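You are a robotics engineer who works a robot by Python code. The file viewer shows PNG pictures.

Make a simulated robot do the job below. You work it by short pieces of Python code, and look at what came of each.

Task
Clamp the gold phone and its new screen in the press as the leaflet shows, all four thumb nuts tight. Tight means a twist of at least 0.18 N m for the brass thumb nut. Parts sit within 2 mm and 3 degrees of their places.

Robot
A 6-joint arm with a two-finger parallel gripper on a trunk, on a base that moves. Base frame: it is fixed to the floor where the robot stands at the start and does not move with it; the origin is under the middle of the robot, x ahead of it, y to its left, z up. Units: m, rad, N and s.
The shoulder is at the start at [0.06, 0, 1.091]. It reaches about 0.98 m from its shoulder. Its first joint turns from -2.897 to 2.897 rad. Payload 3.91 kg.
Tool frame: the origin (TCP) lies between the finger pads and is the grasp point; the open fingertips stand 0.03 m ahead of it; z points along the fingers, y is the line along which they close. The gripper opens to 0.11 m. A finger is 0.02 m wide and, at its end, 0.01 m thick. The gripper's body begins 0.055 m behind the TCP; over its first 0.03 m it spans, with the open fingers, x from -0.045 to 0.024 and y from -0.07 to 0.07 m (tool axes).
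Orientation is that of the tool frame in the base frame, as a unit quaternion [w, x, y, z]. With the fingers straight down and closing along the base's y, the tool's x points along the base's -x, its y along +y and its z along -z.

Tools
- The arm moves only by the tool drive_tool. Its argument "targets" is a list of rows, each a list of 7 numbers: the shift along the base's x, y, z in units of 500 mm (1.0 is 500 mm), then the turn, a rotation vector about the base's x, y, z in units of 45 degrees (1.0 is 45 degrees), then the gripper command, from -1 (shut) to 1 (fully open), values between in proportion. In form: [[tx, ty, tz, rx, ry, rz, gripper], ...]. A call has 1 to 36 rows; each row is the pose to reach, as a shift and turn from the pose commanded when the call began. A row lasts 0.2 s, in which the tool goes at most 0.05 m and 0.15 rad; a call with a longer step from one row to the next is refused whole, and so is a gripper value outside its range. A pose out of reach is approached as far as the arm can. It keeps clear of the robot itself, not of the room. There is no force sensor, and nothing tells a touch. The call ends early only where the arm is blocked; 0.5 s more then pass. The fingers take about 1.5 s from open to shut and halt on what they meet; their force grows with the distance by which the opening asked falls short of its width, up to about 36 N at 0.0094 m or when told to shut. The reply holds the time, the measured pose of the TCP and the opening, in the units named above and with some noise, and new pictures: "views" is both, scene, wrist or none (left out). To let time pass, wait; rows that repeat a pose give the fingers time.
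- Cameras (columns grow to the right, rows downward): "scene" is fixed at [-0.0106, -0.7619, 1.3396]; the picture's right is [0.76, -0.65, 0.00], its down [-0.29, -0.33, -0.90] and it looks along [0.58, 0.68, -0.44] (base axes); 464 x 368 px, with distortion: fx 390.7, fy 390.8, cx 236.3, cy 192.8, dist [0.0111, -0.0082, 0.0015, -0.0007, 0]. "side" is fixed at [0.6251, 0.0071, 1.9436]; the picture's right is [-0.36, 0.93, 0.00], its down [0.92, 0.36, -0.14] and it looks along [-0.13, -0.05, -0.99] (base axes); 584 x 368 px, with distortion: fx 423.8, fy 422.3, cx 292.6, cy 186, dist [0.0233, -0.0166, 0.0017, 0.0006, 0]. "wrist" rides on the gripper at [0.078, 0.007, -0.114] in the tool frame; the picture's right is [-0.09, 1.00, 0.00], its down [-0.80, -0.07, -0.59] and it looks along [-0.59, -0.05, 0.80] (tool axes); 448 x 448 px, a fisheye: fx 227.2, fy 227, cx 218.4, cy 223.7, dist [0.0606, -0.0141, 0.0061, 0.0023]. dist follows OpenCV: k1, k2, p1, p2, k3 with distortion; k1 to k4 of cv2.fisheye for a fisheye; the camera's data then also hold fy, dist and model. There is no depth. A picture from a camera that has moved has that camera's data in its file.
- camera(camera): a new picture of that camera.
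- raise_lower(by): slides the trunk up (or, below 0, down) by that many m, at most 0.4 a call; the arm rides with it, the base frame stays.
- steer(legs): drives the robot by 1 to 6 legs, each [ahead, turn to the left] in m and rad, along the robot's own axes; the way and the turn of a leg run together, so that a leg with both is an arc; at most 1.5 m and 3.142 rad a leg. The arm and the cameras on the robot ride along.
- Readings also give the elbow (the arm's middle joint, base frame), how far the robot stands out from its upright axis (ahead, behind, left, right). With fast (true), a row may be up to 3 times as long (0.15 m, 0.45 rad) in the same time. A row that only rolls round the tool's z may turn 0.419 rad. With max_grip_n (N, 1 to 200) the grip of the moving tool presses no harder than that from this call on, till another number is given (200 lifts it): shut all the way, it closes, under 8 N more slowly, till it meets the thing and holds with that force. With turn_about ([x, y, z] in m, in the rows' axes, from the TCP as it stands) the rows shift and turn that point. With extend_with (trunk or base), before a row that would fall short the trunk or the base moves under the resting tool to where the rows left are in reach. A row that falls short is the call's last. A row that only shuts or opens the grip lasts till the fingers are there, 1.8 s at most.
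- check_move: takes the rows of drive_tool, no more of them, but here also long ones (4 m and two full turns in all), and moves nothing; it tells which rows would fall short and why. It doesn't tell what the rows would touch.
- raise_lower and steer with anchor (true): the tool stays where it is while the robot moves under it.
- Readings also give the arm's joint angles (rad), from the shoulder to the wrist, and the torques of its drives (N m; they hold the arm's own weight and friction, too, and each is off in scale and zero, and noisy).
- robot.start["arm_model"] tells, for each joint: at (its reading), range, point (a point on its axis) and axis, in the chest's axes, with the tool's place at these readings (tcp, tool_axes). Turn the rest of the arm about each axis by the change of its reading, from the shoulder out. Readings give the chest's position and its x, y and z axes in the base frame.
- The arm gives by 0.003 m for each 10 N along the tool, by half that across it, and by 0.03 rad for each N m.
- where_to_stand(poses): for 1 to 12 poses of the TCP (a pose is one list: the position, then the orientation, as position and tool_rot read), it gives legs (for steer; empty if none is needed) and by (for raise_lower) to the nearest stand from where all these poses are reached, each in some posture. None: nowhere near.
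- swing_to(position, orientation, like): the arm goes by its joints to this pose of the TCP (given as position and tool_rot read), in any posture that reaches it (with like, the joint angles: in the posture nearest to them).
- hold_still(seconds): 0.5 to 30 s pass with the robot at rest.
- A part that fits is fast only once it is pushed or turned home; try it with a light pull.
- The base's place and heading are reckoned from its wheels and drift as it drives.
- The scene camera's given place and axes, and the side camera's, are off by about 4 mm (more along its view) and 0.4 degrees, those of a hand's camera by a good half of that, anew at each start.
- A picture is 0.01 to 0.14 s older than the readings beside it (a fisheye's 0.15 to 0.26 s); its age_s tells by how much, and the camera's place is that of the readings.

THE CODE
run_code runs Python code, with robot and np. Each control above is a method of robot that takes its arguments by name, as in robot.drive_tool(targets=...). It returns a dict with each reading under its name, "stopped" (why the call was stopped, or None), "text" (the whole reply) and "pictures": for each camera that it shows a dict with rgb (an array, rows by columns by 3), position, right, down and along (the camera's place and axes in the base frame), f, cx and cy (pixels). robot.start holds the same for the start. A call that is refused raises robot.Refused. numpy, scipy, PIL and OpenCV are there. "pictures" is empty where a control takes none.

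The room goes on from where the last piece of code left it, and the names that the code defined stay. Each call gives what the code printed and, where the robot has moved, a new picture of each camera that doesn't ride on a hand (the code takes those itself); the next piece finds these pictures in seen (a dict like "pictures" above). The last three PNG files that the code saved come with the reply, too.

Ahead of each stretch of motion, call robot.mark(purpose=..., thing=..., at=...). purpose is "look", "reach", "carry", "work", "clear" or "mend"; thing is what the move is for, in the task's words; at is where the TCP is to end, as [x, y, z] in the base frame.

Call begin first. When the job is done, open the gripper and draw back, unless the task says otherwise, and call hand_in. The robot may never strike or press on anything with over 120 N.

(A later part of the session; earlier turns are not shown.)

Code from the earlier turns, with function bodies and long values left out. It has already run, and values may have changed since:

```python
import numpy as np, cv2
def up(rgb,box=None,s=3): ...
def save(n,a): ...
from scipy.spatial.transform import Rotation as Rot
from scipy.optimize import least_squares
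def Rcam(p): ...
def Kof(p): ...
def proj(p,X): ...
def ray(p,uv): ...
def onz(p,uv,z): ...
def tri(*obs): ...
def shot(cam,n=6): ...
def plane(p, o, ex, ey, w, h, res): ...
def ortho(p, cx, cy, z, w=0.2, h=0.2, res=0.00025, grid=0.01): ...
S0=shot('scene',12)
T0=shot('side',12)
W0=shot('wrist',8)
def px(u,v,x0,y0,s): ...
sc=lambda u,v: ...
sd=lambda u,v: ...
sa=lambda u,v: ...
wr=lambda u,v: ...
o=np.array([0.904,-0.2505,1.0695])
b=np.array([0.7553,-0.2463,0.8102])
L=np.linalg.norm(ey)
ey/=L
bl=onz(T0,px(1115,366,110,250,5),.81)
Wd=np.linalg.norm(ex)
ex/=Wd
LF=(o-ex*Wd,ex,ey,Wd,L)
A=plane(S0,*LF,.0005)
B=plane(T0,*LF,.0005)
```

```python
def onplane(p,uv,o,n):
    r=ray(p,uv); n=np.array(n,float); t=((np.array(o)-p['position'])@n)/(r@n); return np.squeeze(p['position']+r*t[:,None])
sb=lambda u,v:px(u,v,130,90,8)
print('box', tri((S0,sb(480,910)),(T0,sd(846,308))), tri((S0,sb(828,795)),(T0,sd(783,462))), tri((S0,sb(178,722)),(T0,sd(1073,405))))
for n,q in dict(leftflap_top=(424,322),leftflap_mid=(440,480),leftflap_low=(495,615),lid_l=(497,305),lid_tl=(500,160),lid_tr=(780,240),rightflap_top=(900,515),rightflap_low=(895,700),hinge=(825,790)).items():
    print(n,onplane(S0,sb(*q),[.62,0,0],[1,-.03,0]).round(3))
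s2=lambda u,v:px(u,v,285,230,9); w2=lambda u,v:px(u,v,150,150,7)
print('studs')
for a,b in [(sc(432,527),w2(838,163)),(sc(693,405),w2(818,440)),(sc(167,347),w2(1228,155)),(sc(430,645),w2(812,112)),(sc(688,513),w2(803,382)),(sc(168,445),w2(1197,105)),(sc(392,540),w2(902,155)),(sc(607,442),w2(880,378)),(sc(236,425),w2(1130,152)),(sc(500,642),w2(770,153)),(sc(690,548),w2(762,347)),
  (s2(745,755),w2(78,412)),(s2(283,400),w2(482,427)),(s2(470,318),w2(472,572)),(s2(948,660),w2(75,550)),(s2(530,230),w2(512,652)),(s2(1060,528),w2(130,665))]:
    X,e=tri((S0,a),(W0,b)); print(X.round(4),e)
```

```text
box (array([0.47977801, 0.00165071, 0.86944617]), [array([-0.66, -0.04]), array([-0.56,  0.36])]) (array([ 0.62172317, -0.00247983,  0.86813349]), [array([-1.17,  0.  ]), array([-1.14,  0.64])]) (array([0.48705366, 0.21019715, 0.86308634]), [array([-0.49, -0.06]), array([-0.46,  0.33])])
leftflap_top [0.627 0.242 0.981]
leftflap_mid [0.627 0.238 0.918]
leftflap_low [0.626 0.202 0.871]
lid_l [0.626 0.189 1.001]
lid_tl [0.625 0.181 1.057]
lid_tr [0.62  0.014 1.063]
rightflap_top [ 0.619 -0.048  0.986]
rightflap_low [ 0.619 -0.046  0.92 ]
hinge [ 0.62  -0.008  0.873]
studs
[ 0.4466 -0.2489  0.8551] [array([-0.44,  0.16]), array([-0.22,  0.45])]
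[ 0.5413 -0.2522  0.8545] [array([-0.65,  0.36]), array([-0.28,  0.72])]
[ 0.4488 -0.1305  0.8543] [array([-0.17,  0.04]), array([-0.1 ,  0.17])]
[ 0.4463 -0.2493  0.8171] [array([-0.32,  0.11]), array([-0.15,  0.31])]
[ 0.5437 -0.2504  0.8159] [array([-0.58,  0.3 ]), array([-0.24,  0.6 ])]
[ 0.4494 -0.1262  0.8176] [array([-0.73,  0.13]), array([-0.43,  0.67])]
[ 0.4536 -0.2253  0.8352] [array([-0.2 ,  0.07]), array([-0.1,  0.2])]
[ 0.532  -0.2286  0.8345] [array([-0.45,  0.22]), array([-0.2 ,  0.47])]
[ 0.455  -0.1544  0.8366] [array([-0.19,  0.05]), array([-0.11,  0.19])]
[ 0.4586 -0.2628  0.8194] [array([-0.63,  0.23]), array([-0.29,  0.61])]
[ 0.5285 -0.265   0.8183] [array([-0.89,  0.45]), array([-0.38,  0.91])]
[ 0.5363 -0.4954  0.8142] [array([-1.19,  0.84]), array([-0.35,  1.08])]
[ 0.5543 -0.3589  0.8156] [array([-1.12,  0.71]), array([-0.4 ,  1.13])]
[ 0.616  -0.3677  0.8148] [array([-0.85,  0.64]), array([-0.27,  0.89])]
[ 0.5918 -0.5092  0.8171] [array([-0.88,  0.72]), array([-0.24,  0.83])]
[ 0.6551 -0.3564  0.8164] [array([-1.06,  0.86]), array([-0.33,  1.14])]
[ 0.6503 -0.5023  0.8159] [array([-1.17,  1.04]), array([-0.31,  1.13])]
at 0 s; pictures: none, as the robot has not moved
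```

```python
R0=Rot.from_quat([0,1,0,0]) # xyzw: tool x=-X
def Ryaw(deg): return Rot.from_euler('z',deg,degrees=True)*R0
def wq(R): q=R.as_quat(); return [q[3],q[0],q[1],q[2]]
def Rq(q): return Rot.from_quat([q[1],q[2],q[3],q[0]])
print(Ryaw(-90).as_matrix().round(2))
poses={'phone':([.644,.31,.835],-90),'press':([.497,-.186,.85],-90),'screen':([.574,-.43,.84],-98),'pad':([.687,-.43,.84],-90),'padup':([.687,-.43,.92],-90),'plate':([.657,-.134,.85],-90),'nut3':([.805,-.296,.84],0),'nut3up':([.805,-.296,.9],0),'nut4':([.537,.352,.84],-90)}
for n,(p,y) in poses.items():
    r=robot.where_to_stand(poses=[p+wq(Ryaw(y))]); print(n,r['text'])
print(robot.where_to_stand(poses=[p+wq(Ryaw(y)) for p,y in poses.values()])['text'])
am=robot.start['arm_model']; pt=np.array(am['point'])
print(np.linalg.norm(pt[3]-pt[1]),np.linalg.norm(pt[5]-pt[3]))
save('a.png',np.hstack([up(S0['rgb'],(0,0,300,368),2),up(T0['rgb'],(250,0,550,368),2)]))
```

```text
[[-0.  1.  0.]
 [ 1.  0.  0.]
 [ 0.  0. -1.]]
phone legs: [[0.075, 0.0]]
by: 0.0
press legs: []
by: 0.0
screen legs: [[0.075, 0.0]]
by: 0.0
pad legs: [[0.0, -0.464], [0.1677, 0.0], [0.0, 0.464]]
by: 0.0
padup legs: [[0.0, -0.464], [0.1677, 0.0], [0.0, 0.464]]
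by: 0.0
plate legs: []
by: 0.0
nut3 legs: [[0.0, -0.785], [0.2121, 0.0], [0.0, 0.785]]
by: 0.0
nut3up legs: [[0.0, -0.785], [0.2121, 0.0], [0.0, 0.785]]
by: 0.0
nut4 legs: []
by: 0.0
legs: [[0.0, -0.464], [0.1677, 0.0], [0.0, 0.464]]
by: 0.0
0.4017147370958651 0.3719711547956373
at 0 s; pictures: scene, side, a.png
```

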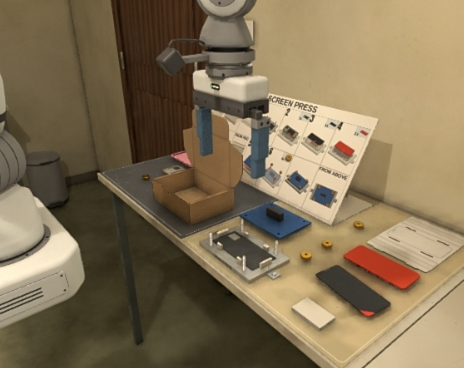

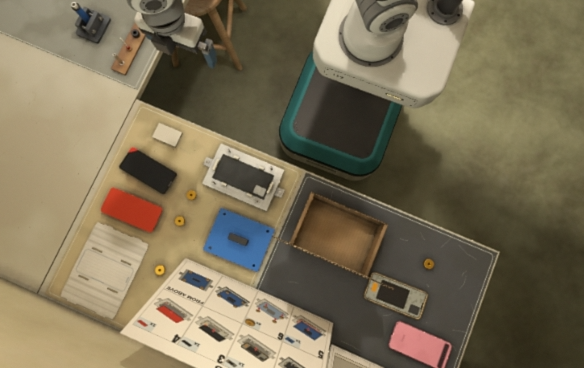

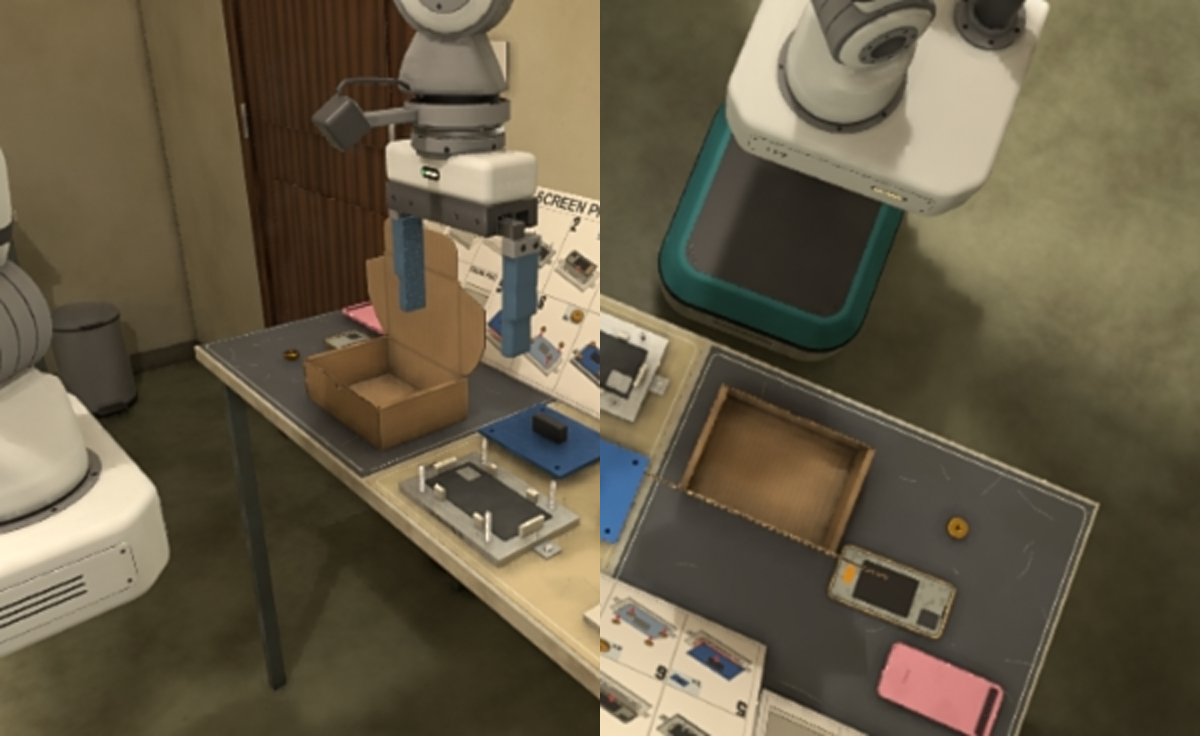

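```python
AX=np.array(am['axis']); AT=np.array(am['at']); RG=np.array(am['range'])
def fk(q):
    p=np.array(am['tcp']); R=np.array(am['tool_axes']).T
    for i in range(6,-1,-1):
        if i==2: continue
        r=Rot.from_rotvec(AX[i]/np.linalg.norm(AX[i])*(q[i]-AT[i])).as_matrix()
        p=pt[i]+r@(p-pt[i]); R=r@R
    return p,R
def ik(p,yaw,chest,q0=None):
    Rt=Ryaw(yaw).as_matrix()
    a=-np.arctan2(p[1]-chest[1],p[0]-chest[0]-.06)
    q0=np.array([a,.3,0,1.8,0,1.0,-np.radians(yaw)-a])
    def f(q):
        pp,R=fk(q); return np.r_[pp+chest-p,.3*Rot.from_matrix(R@Rt.T).as_rotvec(),q[2]]
    s=least_squares(f,q0); return s.x.round(2),round(np.abs(s.fun).max(),4)
poses.update(nearstud=([.449,-.126,.86],-90),nearstudup=([.449,-.126,.92],-90),via=([.49,0.0,.95],-90))
for d in(.08,.10,.12):
    print(d)
    for n,(p,y) in poses.items(): print('  ',n,*ik(np.array(p),y,np.array([d,0,1.091])))
print(RG)
```

```text
0.08
   phone [-0.55  0.9   0.    1.59 -0.    0.65  2.12] 0.0
   press [ 0.48  0.61 -0.    2.24 -0.    0.29  1.09] 0.0
   screen [ 0.78  0.92  0.    1.51 -0.    0.71  0.93] 0.0
   pad [ 0.67  1.11  0.    1.09 -0.    0.94  0.9 ] 0.0
   padup [ 0.67  1.    0.    1.1  -0.    1.05  0.9 ] 0.0
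   plate [ 0.25  0.78  0.    1.81 -0.    0.55  1.32] 0.0
   nut3 [ 0.42  1.21  0.    0.88 -0.    1.05 -0.42] 0.0
   nut3up [ 0.42  1.13  0.    0.89 -0.    1.13 -0.42] 0.0
   nut4 [-0.73  0.79  0.    1.82 -0.    0.53  2.3 ] 0.0
   nearstud [0.39 0.51 0.   2.45 0.   0.19 1.18] 0.0
   nearstudup [ 0.39  0.33 -0.    2.44 -0.    0.37  1.18] 0.0
   via [-0.    0.28 -0.    2.38 -0.    0.48  1.57] 0.0
0.1
   phone [-0.57  0.87 -0.    1.66 -0.    0.62  2.14] 0.0
   press [ 0.5   0.59  0.    2.29 -0.    0.26  1.07] 0.0
   screen [ 0.8   0.9  -0.    1.57 -0.    0.67  0.91] 0.0
   pad [ 0.68  1.07 -0.    1.18 -0.    0.89  0.89] 0.0
   padup [ 0.68  0.95 -0.    1.19 -0.    1.    0.89] 0.0
   plate [ 0.26  0.75  0.    1.88 -0.    0.51  1.31] 0.0
   nut3 [ 0.43  1.15 -0.    1.01 -0.    0.98 -0.43] 0.0
   nut3up [ 0.43  1.06 -0.    1.02 -0.    1.06 -0.43] 0.0
   nut4 [-0.75  0.77  0.    1.87 -0.    0.5   2.32] 0.0
   nearstud [0.41 0.49 0.   2.5  0.   0.15 1.16] 0.0
   nearstudup [ 0.41  0.31  0.    2.5  -0.    0.34  1.16] 0.0
   via [-0.    0.24  0.    2.44 -0.    0.46  1.57] 0.0
0.12
   phone [-0.59  0.84 -0.    1.72 -0.    0.58  2.16] 0.0
   press [ 0.53  0.57 -0.    2.35  0.    0.23  1.04] 0.0
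   screen [ 0.83  0.88 -0.    1.62 -0.    0.64  0.88] 0.0
   pad [ 0.7   1.04  0.    1.26 -0.    0.84  0.87] 0.0
   padup [ 0.7   0.91  0.    1.27 -0.    0.96  0.87] 0.0
   plate [ 0.27  0.72 -0.    1.94 -0.    0.48  1.3 ] 0.0
   nut3 [ 0.44  1.1  -0.    1.12 -0.    0.92 -0.44] 0.0
   nut3up [ 0.44  1.01  0.    1.13 -0.    1.   -0.44] 0.0
   nut4 [-0.78  0.75 -0.    1.92 -0.    0.47  2.35] 0.0
   nearstud [ 0.44  0.48 -0.    2.55  0.    0.11  1.13] 0.0
   nearstudup [ 0.44  0.28  0.    2.55 -0.    0.31  1.13] 0.0
   via [-0.    0.21  0.    2.5  -0.    0.43  1.57] 0.0
[[-2.86234  2.86234]
 [-1.46608  2.05949]
 [ 0.       0.     ]
 [ 0.03491  2.56563]
 [-2.86234  2.86234]
 [-2.00713  2.00713]
 [-3.00197  3.00197]]
at 0 s; pictures: none, as the robot has not moved
```

```python
robot.mark(purpose='reach',thing='gold phone',at=[0.644,0.31,0.835])
r=robot.steer(legs=[[0.075,0.0]])
print(r['text'])
W1=shot('wrist',8); S1=shot('scene',10); T1=shot('side',10)
print(W1['position'])
save('a.png',up(W1['rgb'],None,2))
```

```text
clock: 1.4
position: [0.4145, -0.3392, 1.1468]
tool_rot: [-0.001, 0.0, 1.0, 0.0]
opening: 0.1098
joint angles: [0.883, 0.133, 0.0, 1.895, 0.0, 1.114, -0.883]
joint torques: [-0.47, -9.98, -0.05, -5.72, -0.11, -0.12, -0.09]
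elbow: [0.1891, -0.0691, 1.4812]
trunk travel left (down, up): [-0.516, 0.094]
robot x, y, heading: [0.073, 0.0012, -0.003]
stands out: [0.395, 0.26, 0.263, 0.409]
chest position: [0.0754, -0.0008, 1.0919]
chest axes: [[1.0, -0.0006, -0.0007], [0.0006, 1.0, 0.0], [0.0007, 0.0, 1.0]]
[ 0.3366 -0.3323  1.2622]
at 1 s; pictures: scene, side, a.png
```

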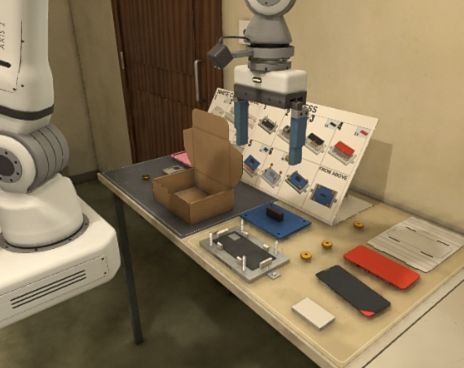

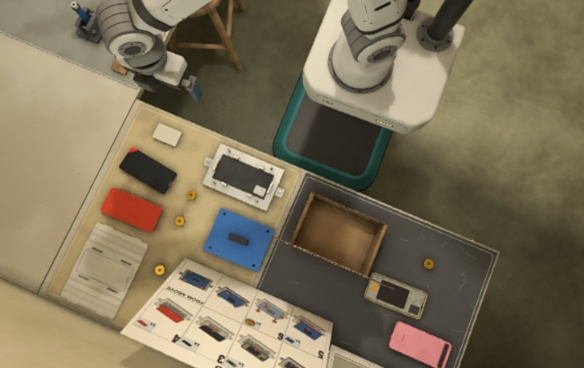

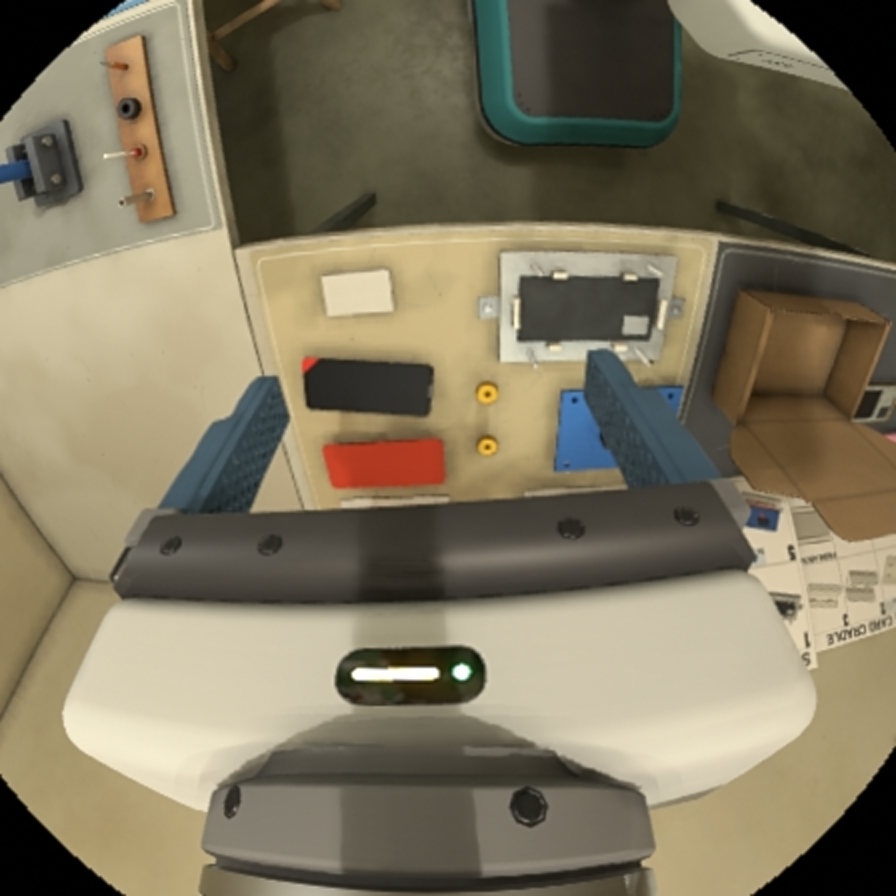

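```python
from scipy.interpolate import PchipInterpolator
CMD=dict(p=np.array([0.4145,-0.339,1.1472]),yaw=0.0,g=0.11)
LOG=[]
def gval(w): return float(np.clip(w/0.11*2-1,-1,1))
def mkrows(wps,v=0.04,w=8.0,ease=True,hold=0):
    # wps: list of (pos,yaw,opening); None keeps the last value
    K=[np.r_[CMD['p'],CMD['yaw'],CMD['g']]]
    for p,y,g in wps:
        l=K[-1]; K.append(np.r_[l[:3] if p is None else p, l[3] if y is None else y, l[4] if g is None else g])
    K=np.array(K,float); d=np.diff(K,axis=0)
    vs=np.broadcast_to(v,len(d))
    dt=np.maximum.reduce([np.linalg.norm(d[:,:3],axis=1)/vs,np.abs(d[:,3])/w,np.full(len(d),.5)])
    t=np.r_[0,np.cumsum(dt)]; f=PchipInterpolator(t,K)
    n=int(np.ceil(t[-1]))+(1 if ease and t[-1]>1.5 else 0)
    while True:
        wts=np.ones(n)
        if ease and n>2: wts[0]=.55; wts[-1]=.45
        Q=f(np.cumsum(wts)/wts.sum()*t[-1]); D=np.diff(np.vstack([K[0],Q]),axis=0)
        roll=np.linalg.norm(d[:,:3],axis=1).max()<1e-9
        if np.linalg.norm(D[:,:3],axis=1).max()<.049 and np.abs(D[:,3]).max()<(23.5 if roll else 8.5): break
        n+=1
    Q=np.vstack([Q]+[Q[-1]]*hold)
    rows=[[*((q[:3]-K[0,:3])/.5),0,0,(q[3]-K[0,3])/45,gval(q[4])] for q in Q]
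    return [[float(x) for x in r] for r in rows],Q
def yawof(q):
    R=(Rq(q)*R0.inv()); e=R.as_euler('xyz',degrees=True); return e
def report(r):
    print('t',r['clock'],'stopped',r['stopped'],'pos',r['position'],'cmd',CMD['p'].round(4),'rpy',yawof(r['tool_rot']).round(2),'cmdyaw',round(CMD['yaw'],2),'open',r['opening'])
    print('  q',r['joint angles'],'tau',r['joint torques'],'chest',r['chest position'])
def go(wps,v=0.04,w=8.0,ease=True,hold=0,quiet=False,**kw):
    rows,Q=mkrows(wps,v,w,ease,hold)
    assert len(rows)<=36,len(rows)
    r=robot.drive_tool(targets=rows,**kw)
    CMD.update(p=Q[-1,:3].copy(),yaw=float(Q[-1,3]),g=float(Q[-1,4]))
    LOG.append((dict(CMD),r))
    if not quiet or r['stopped']: report(r)
    if r['stopped']: print(r['text']); raise RuntimeError('stopped')
    return r
ps=[robot.camera(camera='wrist') for i in range(4)]
for q in ps: print(q['text'],q['pictures']['wrist']['position'],q['pictures']['wrist']['right'])
wp=[([0.485,-0.17,0.985],-90,0.10)]
rows,Q=mkrows(wp); print(len(rows),robot.check_move(targets=rows)['text'])
robot.mark(purpose='reach',thing='gold phone',at=[0.644,0.31,0.835])
r=go(wp)
W2=shot('wrist',8)
print({a:b for a,b in W2.items() if a!='rgb'})
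save('a.png',up(W2['rgb'],None,3))
```

```text
taken [ 0.3366 -0.3323  1.2622] [ 8.710e-02  9.962e-01 -7.000e-04]
taken [ 0.3366 -0.3323  1.2622] [ 8.710e-02  9.962e-01 -7.000e-04]
taken [ 0.3366 -0.3323  1.2622] [ 8.710e-02  9.962e-01 -7.000e-04]
taken [ 0.3366 -0.3323  1.2622] [ 8.710e-02  9.962e-01 -7.000e-04]
13 every row is in reach
t 4.6 stopped None pos [0.4839, -0.1694, 0.9854] cmd [ 0.485 -0.17   0.985] rpy [-2.4e-01 -8.0e-02 -9.0e+01] cmdyaw -90.0 open 0.1004
  q [0.452, 0.264, 0.0, 2.248, -0.003, 0.634, 1.121] tau [-0.4, -10.08, -0.06, -4.24, 0.17, -0.2, -0.17] chest [0.0726, 0.0005, 1.0911]
{'position': array([ 0.4922, -0.0925,  1.1004]), 'right': array([ 0.9962, -0.0868, -0.0034]), 'down': array([-0.0677, -0.8006,  0.5955]), 'along': array([-0.0544, -0.593 , -0.8034]), 'f': 227.2, 'cx': 218.4, 'cy': 223.7, 'fy': 227.0, 'dist': array([ 0.0606, -0.0141,  0.0061,  0.0023]), 'model': 'fisheye', 'age_s': 0.195}
at 5 s; pictures: scene, side, a.png
```

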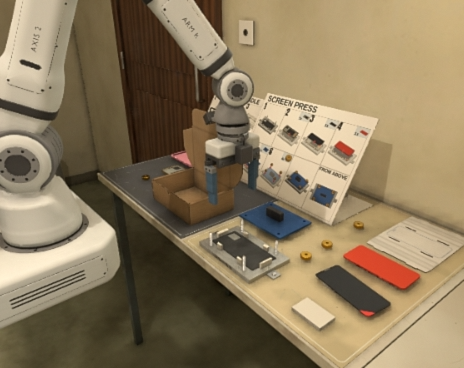

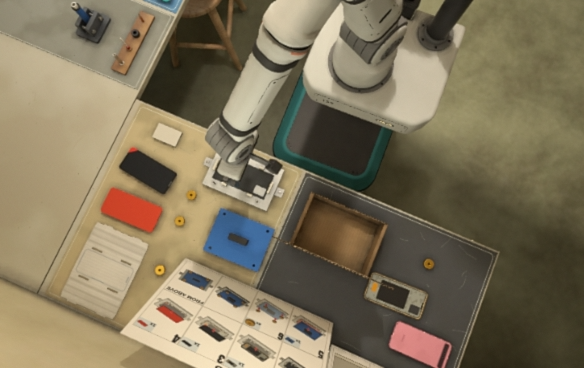

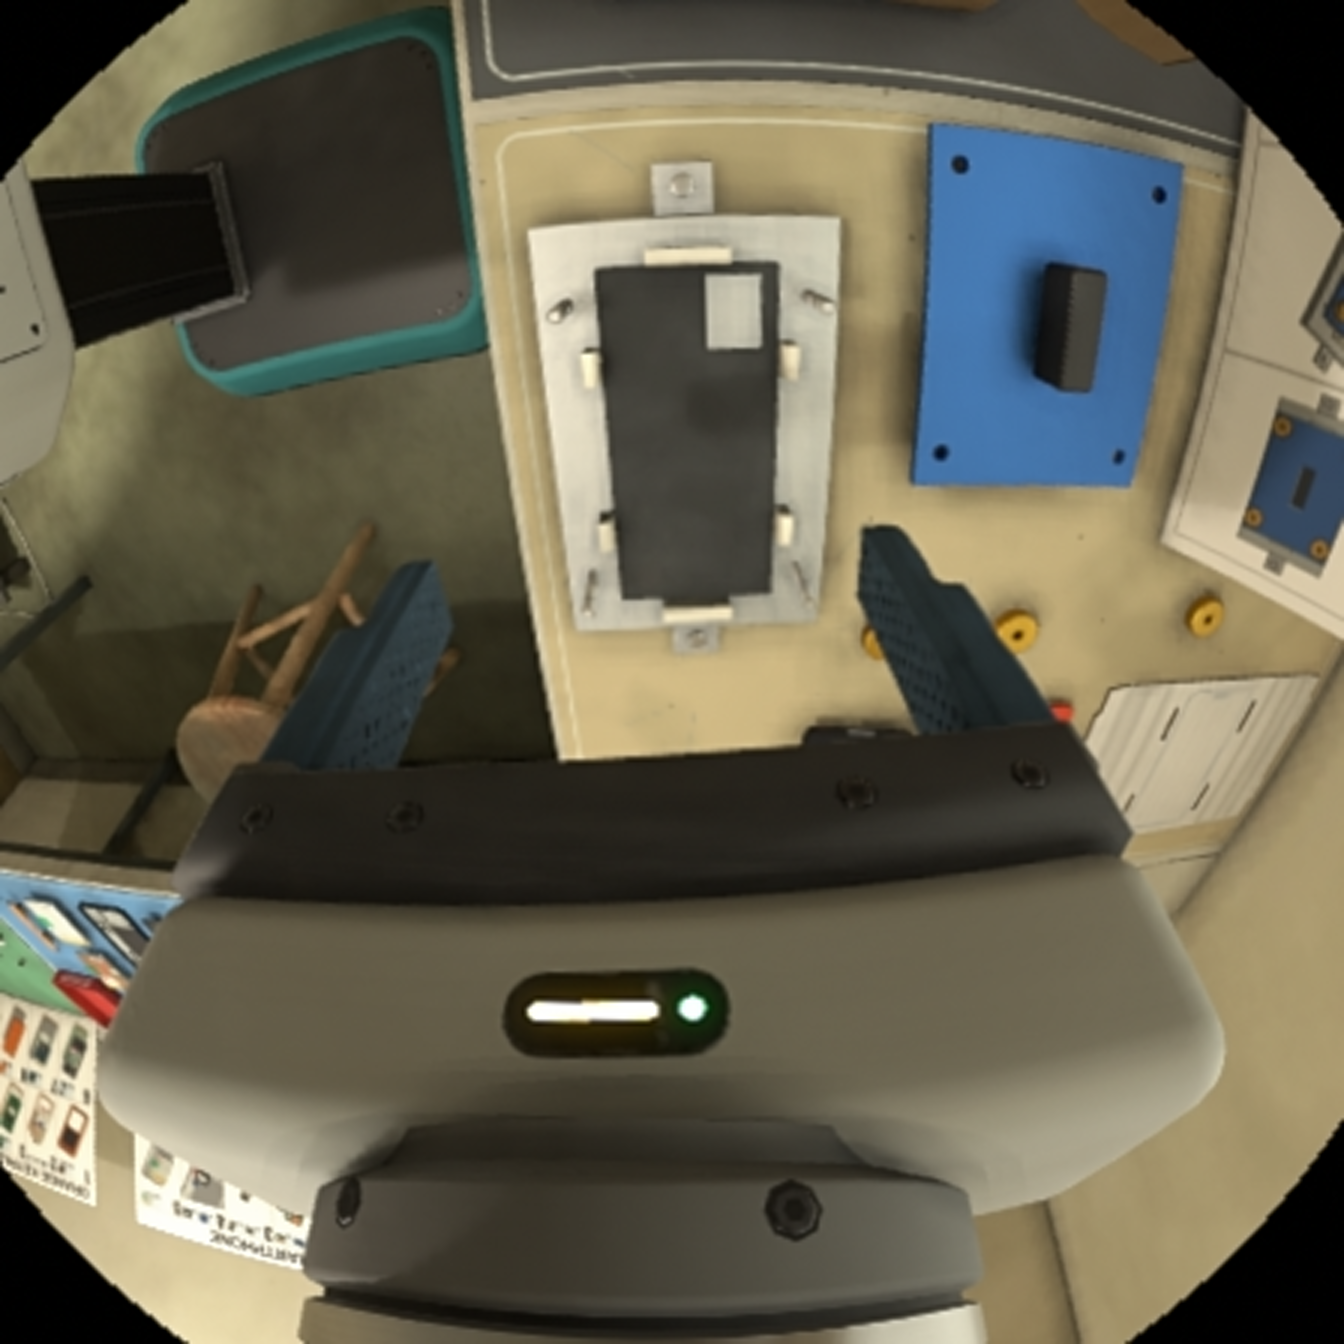

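```python
S2=shot('scene',10); T2=shot('side',10)
save('a.png',ortho(W2,.497,-.186,.8165,.26,.16,.0002,.01))
save('b.png',ortho(W1,.497,-.186,.8165,.26,.16,.0002,.01))
save('c.png',up(W2['rgb'],(165,45,295,225),7))
```

```text
at 5 s; pictures: a.png, b.png, c.png
```

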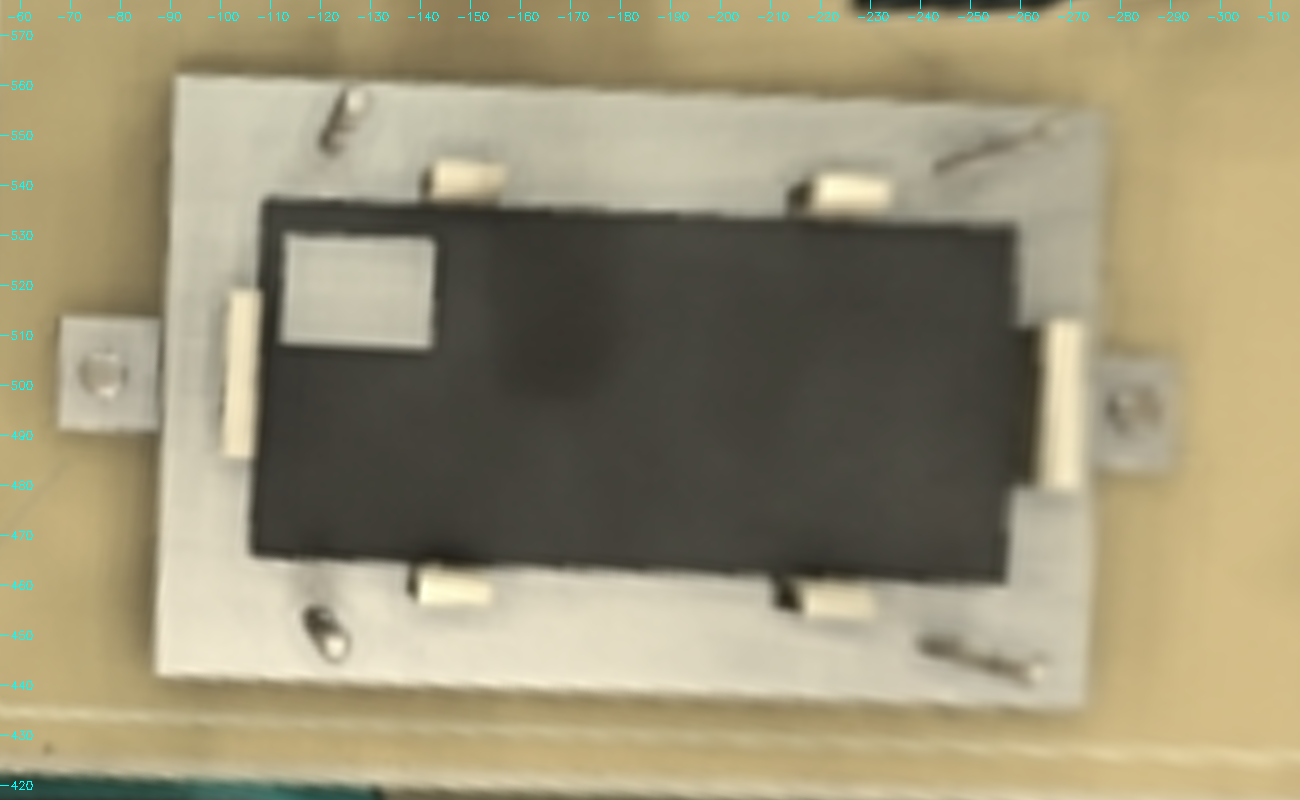

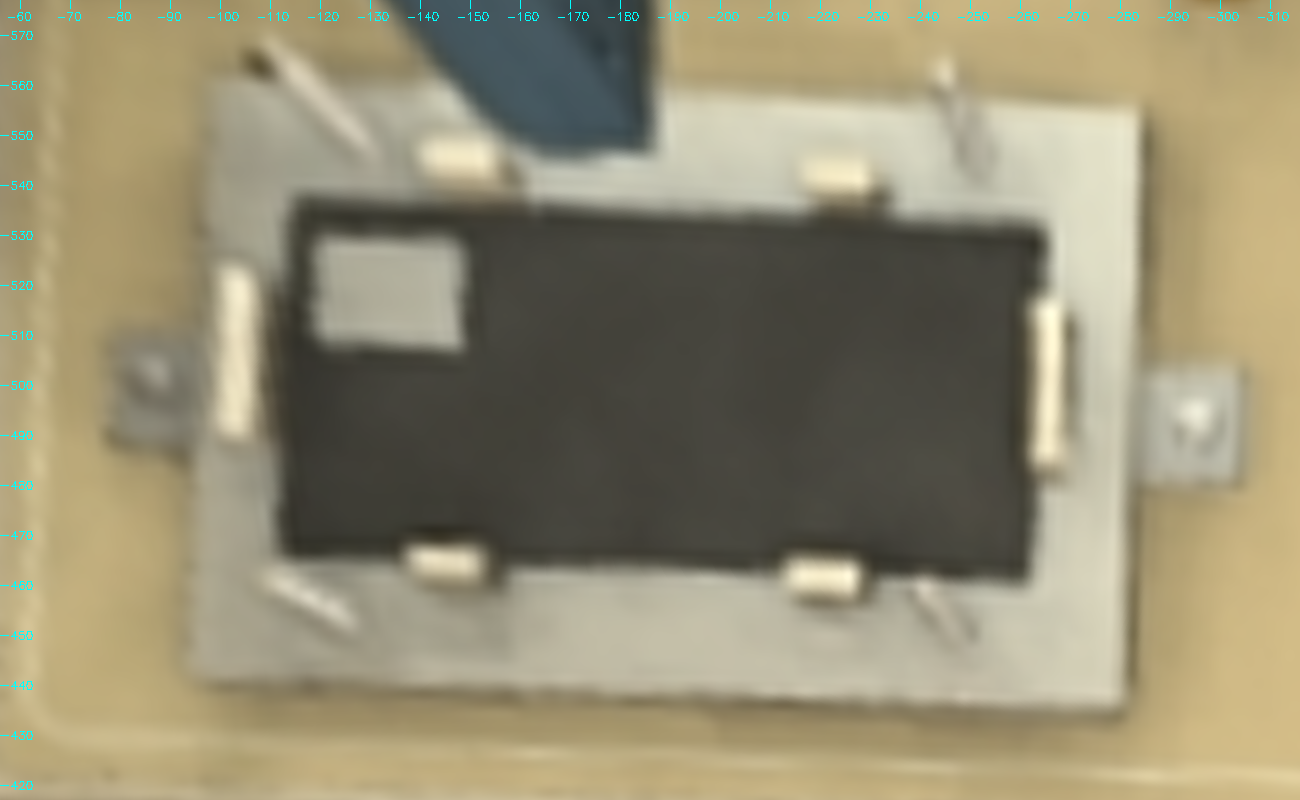

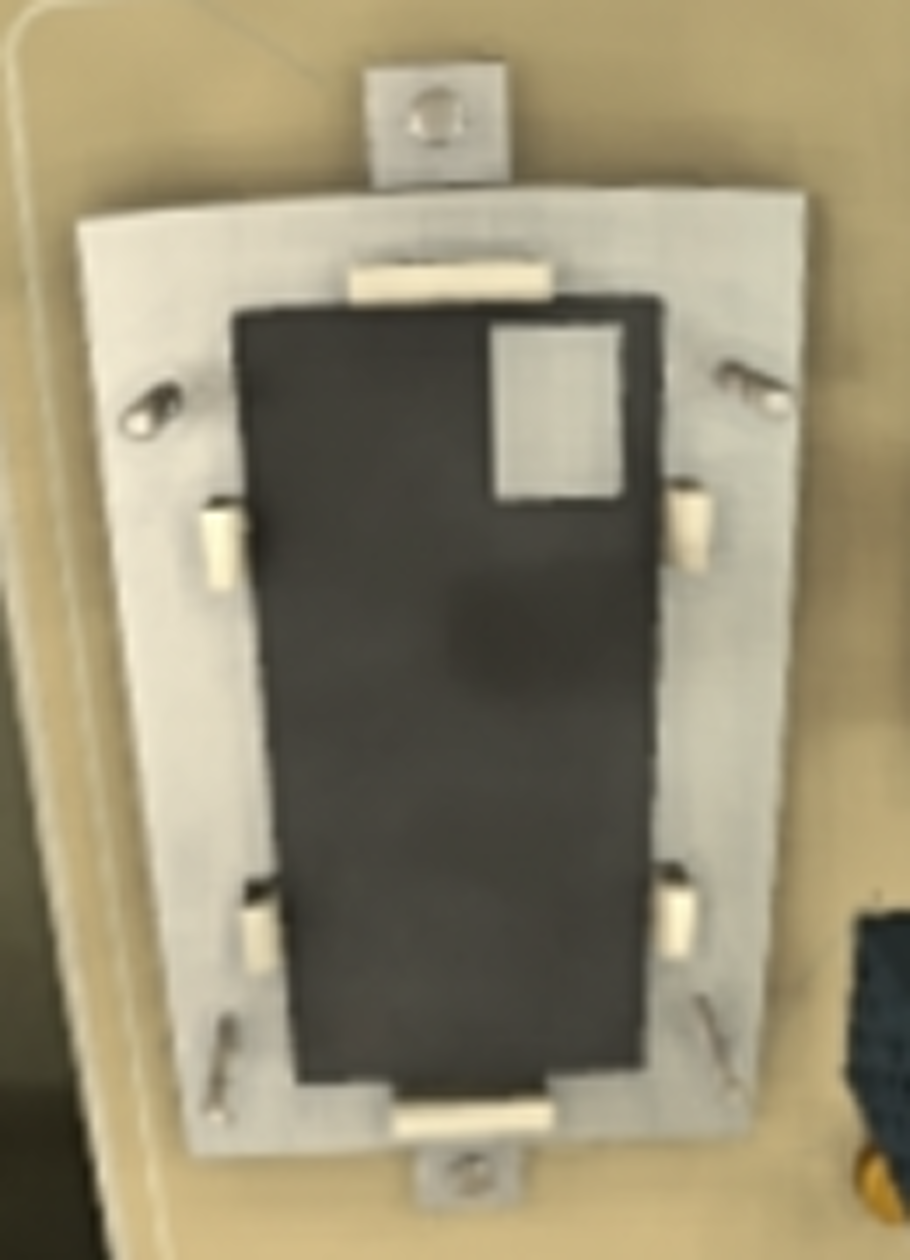

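```python
from scipy.ndimage import map_coordinates, gaussian_filter
# nominal wrist mounting (camera axes as rows, in tool axes)
RCT=Rcam(W0)@R0.as_matrix(); TCT=np.array([0.078,0.007,-0.1145])
def toolpose(p):
    R=Rcam(p).T@RCT
    return p['position']-R@TCT,R
for w in (W0,W1,W2): print(toolpose(w)[0].round(4),(Rot.from_matrix(toolpose(w)[1])*R0.inv()).as_rotvec(degrees=True).round(2))
def corr(p,c,n=None):
    R=Rcam(p); q=dict(p); pos=p['position']+R.T@c[3:6]; R=Rot.from_rotvec(c[:3]).as_matrix()@R
    if n is not None: pos=pos+n[3:6]; R=R@Rot.from_rotvec(n[:3]).as_matrix()
    q.update(position=pos,right=R[0],down=R[1],along=R[2]); return q
def samp(img,uv):
    return np.stack([map_coordinates(img[...,k],[uv[...,1],uv[...,0]],order=3,mode='nearest',prefilter=False) for k in range(3)],-1)
from scipy.ndimage import spline_filter
def prep(p):
    if '_f' not in p:
        f=p['rgb'].astype(float); p['_f']=np.stack([spline_filter(f[...,k],3) for k in range(3)],-1)
    return p['_f']
def findedge(p,uv,nrm,rng=2.0,ming=8):
    s=np.arange(-rng-.5,rng+.51,.1)
    I=samp(prep(p),uv[:,None,:]+s[None,:,None]*nrm[:,None,:])
    G=np.linalg.norm(I[:,10:]-I[:,:-10],axis=2)/np.sqrt(3); ss=s[5:-5]
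    k=G.argmax(1); ok=(k>0)&(k<len(ss)-1)&(G.max(1)>ming)
    k=np.clip(k,1,len(ss)-2); i=np.arange(len(k)); a,b,c=G[i,k-1],G[i,k],G[i,k+1]
    off=ss[k]+.1*.5*(a-c)/np.minimum(a-2*b+c,-1e-9)
    return uv+off[:,None]*nrm,ok
def gmask(p,opening):
    # pixels hidden by the hand
    m=np.zeros(p['rgb'].shape[:2],np.uint8)
    if p['model']!='fisheye': return m
    t,R=toolpose(p)
    for s in(-1,1):
        for (z0,z1,th) in((.032,0,.011),(0.002,-.06,.019)):
            C=np.array([[x,s*(opening/2+y),z] for x in(-.012,.012) for y in(-.002,th) for z in(z0,z1)])
            cv2.fillConvexPoly(m,cv2.convexHull(proj(p,C@R.T+t).round().astype(np.int32)),1)
    cv2.fillPoly(m,[np.array([[50,262],[76,250],[370,235],[447,300],[447,447],[0,447]])],1)
    return cv2.dilate(m,np.ones((7,7),np.uint8))
def loc(o,xy,z):
    # o: cx,cy,yaw(rad). local a along base x, b along base y
    c,s=np.cos(o[2]),np.sin(o[2]); xy=np.asarray(xy,float)
    return np.stack([o[0]+c*xy[...,0]-s*xy[...,1],o[1]+s*xy[...,0]+c*xy[...,1],z+0*xy[...,0]],-1)
def blob(p,uv,r=3,dark=True):
    uv=np.array(uv,float)
    for it in range(6):
        g=np.arange(-r,r+.01,.25); U,V=np.meshgrid(g,g); I=samp(prep(p),np.stack([U+uv[0],V+uv[1]],-1)).mean(-1)
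        rr=np.hypot(U,V); bg=np.median(I[(rr>r*.8)&(rr<=r)]); w=(bg-I) if dark else (I-bg)
        w=np.clip(w-.25*w[rr<r].max(),0,None)*(rr<=r); uv=uv+[(w*U).sum()/w.sum(),(w*V).sum()/w.sum()]
    return uv
PAR=dict(cw=np.zeros(6),cs=np.zeros(6),ct=np.zeros(6),
  press=np.array([.499,-.185,-.03,.8165,.120,.186]), mat=np.array([.002,.071,.151]),
  plate=np.array([.658,-.134,-.012,.819,.120,.157,.095,.124]),
  block=np.array([.464,-.425,-.02,.815,.045,.071]),
  screen=np.array([.574,-.431,-.16,.816,.068,.148]), pad=np.array([.687,-.43,-.025,.816,.072,.152]),
  n1=np.array([.5935,-.298,.818]),n2=np.array([.669,-.2995,.818]),n3=np.array([.805,-.296,.818]),n4=np.array([.5376,.352,.816]))
PRI=dict(cw=(np.zeros(6),np.r_[[.004]*3,[.0025]*3]),cs=(np.zeros(6),np.r_[[.007]*3,.004,.004,.008]),ct=(np.zeros(6),np.r_[[.007]*3,.004,.004,.008]),mat=(PAR['mat'].copy(),np.array([.001,.01,.01])))
VIEWS={}
def addview(n,p,kind,opening=None,sig=(.0005,.0002)):
    VIEWS[n]=dict(p=p,k=kind,mask=gmask(p,opening)); prep(p)
    if kind=='cw': PAR['v'+n]=np.zeros(6); PRI['v'+n]=(np.zeros(6),np.r_[[sig[0]]*3,[sig[1]]*3])
def cam(n,P=None):
    P=P or PAR; v=VIEWS[n]; return corr(v['p'],P[v['k']],P.get('v'+n))
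addview('S',S1,'cs'); addview('T',T1,'ct'); addview('W0',W0,'cw',.11,(.001,.001)); addview('W1',W1,'cw',.11); addview('W2',W2,'cw',.1004)
def rectdef(name,P):
    # o,ztop,W,L,thickness,mode,corner margin
    if name=='press': o=P['press']; return o,o[3],o[4],o[5],.012,'top',.004
    if name=='mat': o=P['press']; m=P['mat']; return o,o[3]+m[0],m[1],m[2],m[0],'sil',.003
    o=P[name]; th=dict(plate=.005,block=.008,screen=.003,pad=.003).get(name,.008)
    return o,o[3],o[4],o[5],th,('top' if name in('block','phone','pink') else 'sil'),(.004 if name in('plate','block') else .012)
SIDES=[np.array(s,float) for s in([1,0],[-1,0],[0,1],[0,-1])]
def edgepts(name,P,k,ts,low):
    o,z,W,L,th,mode,mg=rectdef(name,P); s=SIDES[k]; t=np.abs(s[::-1])
    h=np.array([W,L])/2
    return loc(o,s*h+np.outer(ts,t),z-(th if low else 0))
def detect(view,name,rng=2.0):
    c=cam(view); out=[]; o,z,W,L,th,mode,mg=rectdef(name,PAR); M=VIEWS[view]['mask']
    for k,s in enumerate(SIDES):
        half=(L if k<2 else W)/2-mg; ts=np.linspace(-half,half,int(half*2/.004)+1)
        if name=='mat': ts=ts[(np.abs(np.abs(ts)-.037)>.016)&(np.abs(ts)<.056)] if k<2 else ts[np.abs(ts)>.024]
        X=edgepts(name,PAR,k,ts,False); nw=loc([0,0,o[2]],s,0)
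        facing=(c['position']-X.mean(0))@nw>0
        if facing and mode=='top' and np.linalg.norm(np.cross(np.r_[proj(c,X[0])-proj(c,X[0]-[0,0,th]),0],np.r_[proj(c,X[0])-proj(c,X[-1]),0]))/np.linalg.norm(proj(c,X[0])-proj(c,X[-1]))>.5: continue
        low=facing and mode=='sil'
        uv=proj(c,edgepts(name,PAR,k,ts,low)); d=proj(c,edgepts(name,PAR,k,ts+.001,low))-uv
        nr=np.c_[d[:,1],-d[:,0]]/np.linalg.norm(d,axis=1)[:,None]
        e,ok=findedge(VIEWS[view]['p'],uv,nr,rng)
        ii=np.round(uv).astype(int); ins=(ii[:,0]>3)&(ii[:,1]>3)&(ii[:,0]<M.shape[1]-4)&(ii[:,1]<M.shape[0]-4)
        ok&=ins; ok[ins]&=M[ii[ins,1],ii[ins,0]]==0
        if ok.sum()>=2: out.append((view,name,k,ts[ok],low,e[ok],nr[ok]))
    return out
def holes(P): o=P['plate']; return loc(o,np.array([[-1,-1],[-1,1],[1,1],[1,-1]])*o[6:8]/2,o[3]-.0005)
def ptdef(name,P):
    if name[0]=='h' and name[1].isdigit(): return holes(P)[int(name[1])]
    return P[name]
def solve(EO,PO,free,verbose=True):
    keys=list(free); sz=[len(PAR[k]) for k in keys]; x0=np.concatenate([PAR[k] for k in keys])
    vs=set([e[0] for e in EO]+[p[0] for p in PO])
    def unp(x):
        P=dict(PAR); i=0
        for k,n in zip(keys,sz): P[k]=x[i:i+n]; i+=n
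        return P
    def res(x,split=False):
        P=unp(x); C={v:cam(v,P) for v in vs}; r=[]
        for v,n,k,ts,low,e,nr in EO:
            d=((proj(C[v],edgepts(n,P,k,ts,low))-e)*nr).sum(1)
            r.append(d if split else np.sign(d)*np.sqrt(np.log1p((d/.3)**2))*.3/.2*np.sqrt(min(1,3/len(ts))))
        for v,n,uv,sg in PO:
            d=proj(C[v],ptdef(n,P))-uv; r.append(d if split else d/sg)
        if split: return r
        for k in keys:
            if k in PRI: r.append((P[k]-PRI[k][0])/PRI[k][1])
        r.append((x-x0)/.05)
        return np.concatenate(r)
    s=least_squares(res,x0,x_scale=.001,max_nfev=25); PAR.update({k:v.copy() for k,v in unp(s.x).items()})
    sd_=np.sqrt(np.diag(np.linalg.inv(s.jac.T@s.jac))); SD=unp(sd_)
    if verbose:
        for k in keys: print(k,(PAR[k]*1000).round(1),'+-',(SD[k]*1000).round(1))
    return res(s.x,True)
PO=[]
for v,names in dict(S='h0 h1 h2 h3 n1 n2 n3',T='h0 h1 h2 h3 n1 n2 n3 n4',W0='h0 n1 n2',W1='h0 h1 h3 n1 n2',W2='h0 h1 h2 h3 n2 n3').items().__iter__():
    for n in names.split():
        u0=proj(cam(v),ptdef(n,PAR)); p=VIEWS[v]['p']
        if v=='W2': u0=np.array(px(*dict(h0=(940,452),h1=(960,164),h2=(1159,194),h3=(1119,457),n2=(1018,634),n3=(1207,619))[n],0,0,3))
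        if v=='W1': u0=np.array(wr(*dict(h0=(574,400),h1=(668,396),h3=(566,466),n1=(487,393),n2=(487,446))[n]))
        uv=blob(p,u0,(2.5 if n[0]=='n' else 3) if v!='W2' else 4)
        PO.append((v,n,uv,.2 if n[0]=='h' else .3)); print(v,n,uv.round(2),(uv-u0).round(2))
free=['cw','cs','ct','plate','n1','n2','n3','vW0','vW1','vW2']
r_=solve([],PO,free); print([x.round(2) for x in r_])
```

```text
[ 0.3387 -0.3391  1.1475] [0. 0. 0.]
[ 0.4147 -0.3393  1.1477] [-0.04 -0.03  0.03]
[ 0.4849 -0.1706  0.986 ] [ -0.2    0.11 -89.95]
S h0 [278.08 233.28] [ 0.28 -0.19]
S h1 [244.04 217.46] [-1.25  2.67]
S h2 [268.81 209.06] [-1.54  4.69]
S h3 [303.76 220.75] [ 0.53 -0.45]
S n1 [305.67 253.86] [ 0.58 -0.37]
S n2 [326.73 242.32] [ 0.54 -0.37]
S n3 [357.36 227.12] [-0.3   3.67]
T h0 [224.01 213.53] [ 0.48 -0.31]
T h1 [267.2  230.79] [ 0.46 -0.42]
T h2 [253.29 265.05] [ 0.4  -0.08]
T h3 [209.68 247.3 ] [ 0.44 -0.05]
T n1 [190.6  194.44] [ 0.2  -0.02]
T n2 [179.08 220.53] [ 0.46 -0.05]
T n3 [159.21 269.64] [ 0.23 -0.19]
T n4 [428.38 263.39] [ 0.36 -0.3 ]
W0 h0 [284.34 225.23] [-0.59 -1.01]
W0 n1 [243.85 222.98] [-0.46 -0.84]
W0 n2 [243.74 245.69] [-0.5 -1. ]
W1 h0 [286.81 199.7 ] [ 0.06 -0.05]
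W1 h1 [334.82 197.6 ] [ 1.07 -0.15]
W1 h3 [282.94 232.37] [ 0.19 -0.38]
W1 n1 [243.36 196.73] [0.11 0.48]
W1 n2 [243.28 223.16] [0.03 0.41]
W2 h0 [313.17 150.49] [0.17 0.16]
W2 h1 [319.63  54.43] [-0.03  0.1 ]
W2 h2 [386.1   64.63] [0.1  0.29]
W2 h3 [372.56 151.88] [-0.11 -0.12]
W2 n2 [338.81 211.37] [-0.19  0.37]
W2 n3 [402.28 206.14] [0.28 0.14]
cw [ 1.3 -1.8  5.1  3.3  7.  -4.1] +- [2.3 2.3 2.4 1.  1.7 1.8]
cs [-33.9  -9.6 -18.4  -6.8  21.   -0.9] +- [3.  2.8 3.2 2.9 3.1 3.6]
ct [ 2.7  1.7  5.1 -0.3 -0.7 -0.6] +- [3.2 2.9 1.6 3.5 3.5 2.1]
plate [ 660.2 -132.6   -3.5  826.5  120.   157.    95.4  122.7] +- [ 0.6  0.6  2.3  2.9 50.  50.   0.4  0.5]
n1 [ 597.5 -295.5  824.6] +- [0.9 0.7 2.9]
n2 [ 672.8 -296.9  823.9] +- [0.8 0.8 2.9]
n3 [ 810.  -295.9  817.6] +- [1.2 1.  3.1]
vW0 [ 0.1  0.7  0.4  1.1 -0.5  0.6] +- [0.9 0.9 1.  0.8 0.7 0.9]
vW1 [-0.1 -0.1 -0.1 -0.   0.   0. ] +- [0.5 0.5 0.5 0.2 0.2 0.2]
vW2 [-0.1 -0.1 -0.1  0.   0.   0. ] +- [0.5 0.5 0.5 0.2 0.2 0.2]
[array([-0.26,  1.15]), array([0.66, 0.07]), array([ 0.54, -2.08]), array([-1.1 ,  1.34]), array([ 0.26, -0.19]), array([-0.3 ,  0.19]), array([ 0.45, -1.24]), array([ 0.02, -0.06]), array([-0.09, -0.17]), array([-0.06, -0.11]), array([0.04, 0.08]), array([0.37, 0.04]), array([0.09, 0.12]), array([-0.29,  0.33]), array([0.02, 0.08]), array([-0.09,  0.15]), array([ 0.07, -0.  ]), array([ 0.03, -0.06]), array([-0.04,  0.22]), array([0.06, 0.11]), array([ 0.26, -0.33]), array([-0.25, -0.15]), array([-0.15,  0.03]), array([0.17, 0.15]), array([-0.2 , -0.02]), array([ 0.08, -0.17]), array([0.31, 0.11]), array([0.16, 0.18]), array([-1.08, -0.48])]
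at 5 s; pictures: none, as the robot has not moved
```

```python
def blob(p,uv,r=2.0,ch=None):
    uv=np.array(uv,float); I=p['rgb'].astype(float).mean(-1) if ch is None else p['rgb'][...,ch].astype(float)
    U,V=np.meshgrid(np.arange(I.shape[1]),np.arange(I.shape[0])); m=np.hypot(U-uv[0],V-uv[1])<=r
    u,v,z=U[m]-uv[0],V[m]-uv[1],I[m]
    f=lambda x:np.r_[x[2]-x[3]*np.exp(-.5*(((u-x[0])/x[4])**2+((v-x[1])/x[5])**2))-z,(x[4]-x[5])*10]
    s=least_squares(f,[0,0,z.max(),np.ptp(z),r/2.5,r/2.5]); return uv+s.x[:2]
for k in('cw','cs','ct','vW0','vW1','vW2'): PAR[k]=np.zeros(6)
PO2=[]
fix={('S','h1'):sc(448,203),('S','h2'):sc(650,118),('S','n3'):px(968,968,220,85,7),('W1','h1'):wr(668,396)}
for v,n,uv,sg in PO:
    u0=fix.get((v,n),uv); u=blob(VIEWS[v]['p'],u0,3.5 if v=='W2' and n[0]=='h' else 2.2,2 if n[0]=='h' else 0)
    if np.linalg.norm(u-u0)>.4: print(v,n,u-u0)
    PO2.append((v,n,u,sg))
PO=PO2
r_=solve([],PO,free); print([x.round(1) for x in r_])
PAR['press'][:2]=[.5005,-.1835]
PAR['block'][:2]+=.002;PAR['screen'][:2]+=.002;PAR['pad'][:2]+=.002
WANT=dict(S='press mat plate block screen pad',T='press mat plate block screen pad',W0='block screen',W1='press mat plate block screen pad',W2='press mat plate')
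free=['cw','cs','ct','plate','n1','n2','n3','vW0','vW1','vW2','press','mat','block','screen','pad']
for rng in(3,2,1.5):
    EO=sum([detect(v,n,rng) for v,ns in WANT.items() for n in ns.split()],[])
    r_=solve(EO,PO,free,rng==1.5)
for e,d in zip(EO,r_):
    if abs(np.median(d))>.25: print(e[:3],len(d),np.median(d).round(2),d.std().round(2))
```

```text
S h2 [-0.25894684  1.1552033 ]
S n3 [0.14611569 0.39302053]
W1 h1 [ 0.90149783 -0.08306492]
cw [ 1.2 -5.4  1.8  1.2  2.9 -0.7] +- [2.3 2.3 2.4 1.  1.7 1.8]
cs [-7.9  0.1 -3.5 -0.1  5.5  1.7] +- [3.  2.8 3.2 2.9 3.1 3.6]
ct [ 2.9  0.5  4.8 -0.5  0.2  2.9] +- [3.2 2.9 1.6 3.5 3.5 2.1]
plate [ 660.6 -131.7   -6.4  819.9  120.   157.    96.   123.3] +- [ 0.6  0.6  2.3  2.9 50.  50.   0.4  0.5]
n1 [ 597.4 -295.3  818.1] +- [0.9 0.7 2.9]
n2 [ 672.7 -296.6  817.8] +- [0.8 0.8 2.9]
n3 [ 808.3 -293.3  818. ] +- [1.2 1.  3.1]
vW0 [ 0.2  0.6  0.3  0.9 -0.5  0.5] +- [0.9 0.9 1.  0.8 0.7 0.9]
vW1 [-0.1 -0.2 -0.2 -0.   0.  -0. ] +- [0.5 0.5 0.5 0.2 0.2 0.2]
vW2 [ 0.1 -0.   0.  -0.  -0.   0. ] +- [0.5 0.5 0.5 0.2 0.2 0.2]
[array([0.1, 0.1]), array([0.1, 0.4]), array([ 0.1, -0.8]), array([-0.2,  0.3]), array([ 0.1, -0.1]), array([-0.1,  0. ]), array([-0.1,  0. ]), array([ 0.1, -0. ]), array([-0. , -0.1]), array([-0.1,  0.1]), array([-0.1,  0.1]), array([0.3, 0. ]), array([ 0., -0.]), array([-0.,  0.]), array([ 0. , -0.1]), array([-0.1,  0.1]), array([0. , 0.1]), array([0., 0.]), array([-0. ,  0.2]), array([ 0.1, -0. ]), array([ 0.2, -0.3]), array([-0.2, -0. ]), array([-0.1,  0.2]), array([0., 0.]), array([-0., -0.]), array([-0.,  0.]), array([0., 0.]), array([-0.1, -0. ]), array([0., 0.])]
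cw [ 4.4 -6.7  0.3  1.   1.8 -1.5] +- [1.4 1.6 1.5 0.7 1.5 1.6]
cs [-7.7  2.9 -1.8  2.8  4.3  5.7] +- [1.9 1.8 1.7 1.7 2.4 1.6]
ct [ 3.2 -0.6  4.7 -1.4  0.2  4.5] +- [2.7 2.3 1.3 2.7 3.1 1.7]
plate [ 660.5 -131.2   -6.4  821.1  118.6  154.5   95.7  123. ] +- [0.4 0.5 1.9 2.4 0.4 0.4 0.3 0.3]
n1 [ 597.5 -294.5  819.5] +- [0.7 0.5 2.5]
n2 [ 672.5 -295.7  819.4] +- [0.7 0.5 2.5]
n3 [ 807.4 -292.1  820.1] +- [0.9 0.7 2.6]
vW0 [ 0.2  0.6  0.1  1.3 -0.1  0.2] +- [0.9 0.9 0.9 0.6 0.6 0.7]
vW1 [-0.1 -0.1 -0.2 -0.1  0.   0. ] +- [0.5 0.5 0.5 0.2 0.2 0.2]
vW2 [ 0.  -0.   0.1 -0.  -0.  -0. ] +- [0.5 0.5 0.5 0.2 0.2 0.2]
press [ 501.5 -184.4  -31.5  818.   120.6  187.3] +- [0.3 0.4 2.  2.4 0.3 0.5]
mat [  2.5  71.8 151.3] +- [0.3 0.2 0.4]
block [ 468.9 -422.3  -31.2  814.4   43.5   69.4] +- [0.5 0.5 6.7 2.4 0.4 0.3]
screen [ 579.3 -429.1 -166.9  816.    67.   147.3] +- [0.5 0.5 3.7 2.4 0.3 0.4]
pad [ 690.9 -425.9  -21.4  819.5   70.7  149.7] +- [0.6 0.6 5.  2.5 0.4 0.4]
('S', 'plate', 1) 33 -0.29 0.79
('S', 'plate', 2) 26 -0.9 0.78
('S', 'plate', 3) 26 -1.28 0.89
('S', 'pad', 1) 32 0.49 0.12
('T', 'screen', 2) 11 0.33 0.29
('W1', 'plate', 1) 3 -0.65 0.77
('W1', 'plate', 3) 28 0.42 0.3
('W1', 'pad', 1) 32 -0.37 0.56
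('W2', 'plate', 1) 37 0.95 0.41
('W2', 'plate', 2) 28 -0.25 0.52
at 5 s; pictures: none, as the robot has not moved
```

```python
def overlay(p,c,box,s,polys=(),pts=(),gain=1.0):
    im=up(p['rgb'],box,s).copy()
    if gain!=1: im=(255*(im/255.)**(1/gain)).astype(np.uint8)
    f=lambda X:((proj(c,np.array(X))-box[:2]+.5)*s-.5)
    for P in polys:
        P=np.array(P); Q=np.vstack([np.linspace(P[i],P[i+1],8) for i in range(len(P)-1)])
        cv2.polylines(im,[(f(Q)*16).astype(np.int32)],False,(0,255,0),1,cv2.LINE_AA,4)
    for X in pts:
        cv2.drawMarker(im,tuple(int(round(a)) for a in f(X)),(255,0,255),0,9,1)
    return im
def fingerpolys(p,op,n=None):
    t,R=toolpose(p); out=[]
    for s in(-1,1):
        y=s*op/2
        out.append(np.array([[.01,y,0],[.01,y,.03],[-.01,y,.03],[-.01,y,0]])@R.T+t)
        out.append(np.array([[.01,y,.03],[.01,y+s*.01,.03],[.01,y+s*.01,.005]])@R.T+t)
    return out
ims=[]
for w,op in((W1,.1098),(W2,.1004)):
    c=corr(w,PAR['cw'])
    ims.append(np.hstack([overlay(w,c,b,10,fingerpolys(w,op),gain=1.5) for b in((100,178,165,238),(275,165,340,225))]))
save('a.png',np.vstack(ims))
```

```text
at 5 s; pictures: a.png
```

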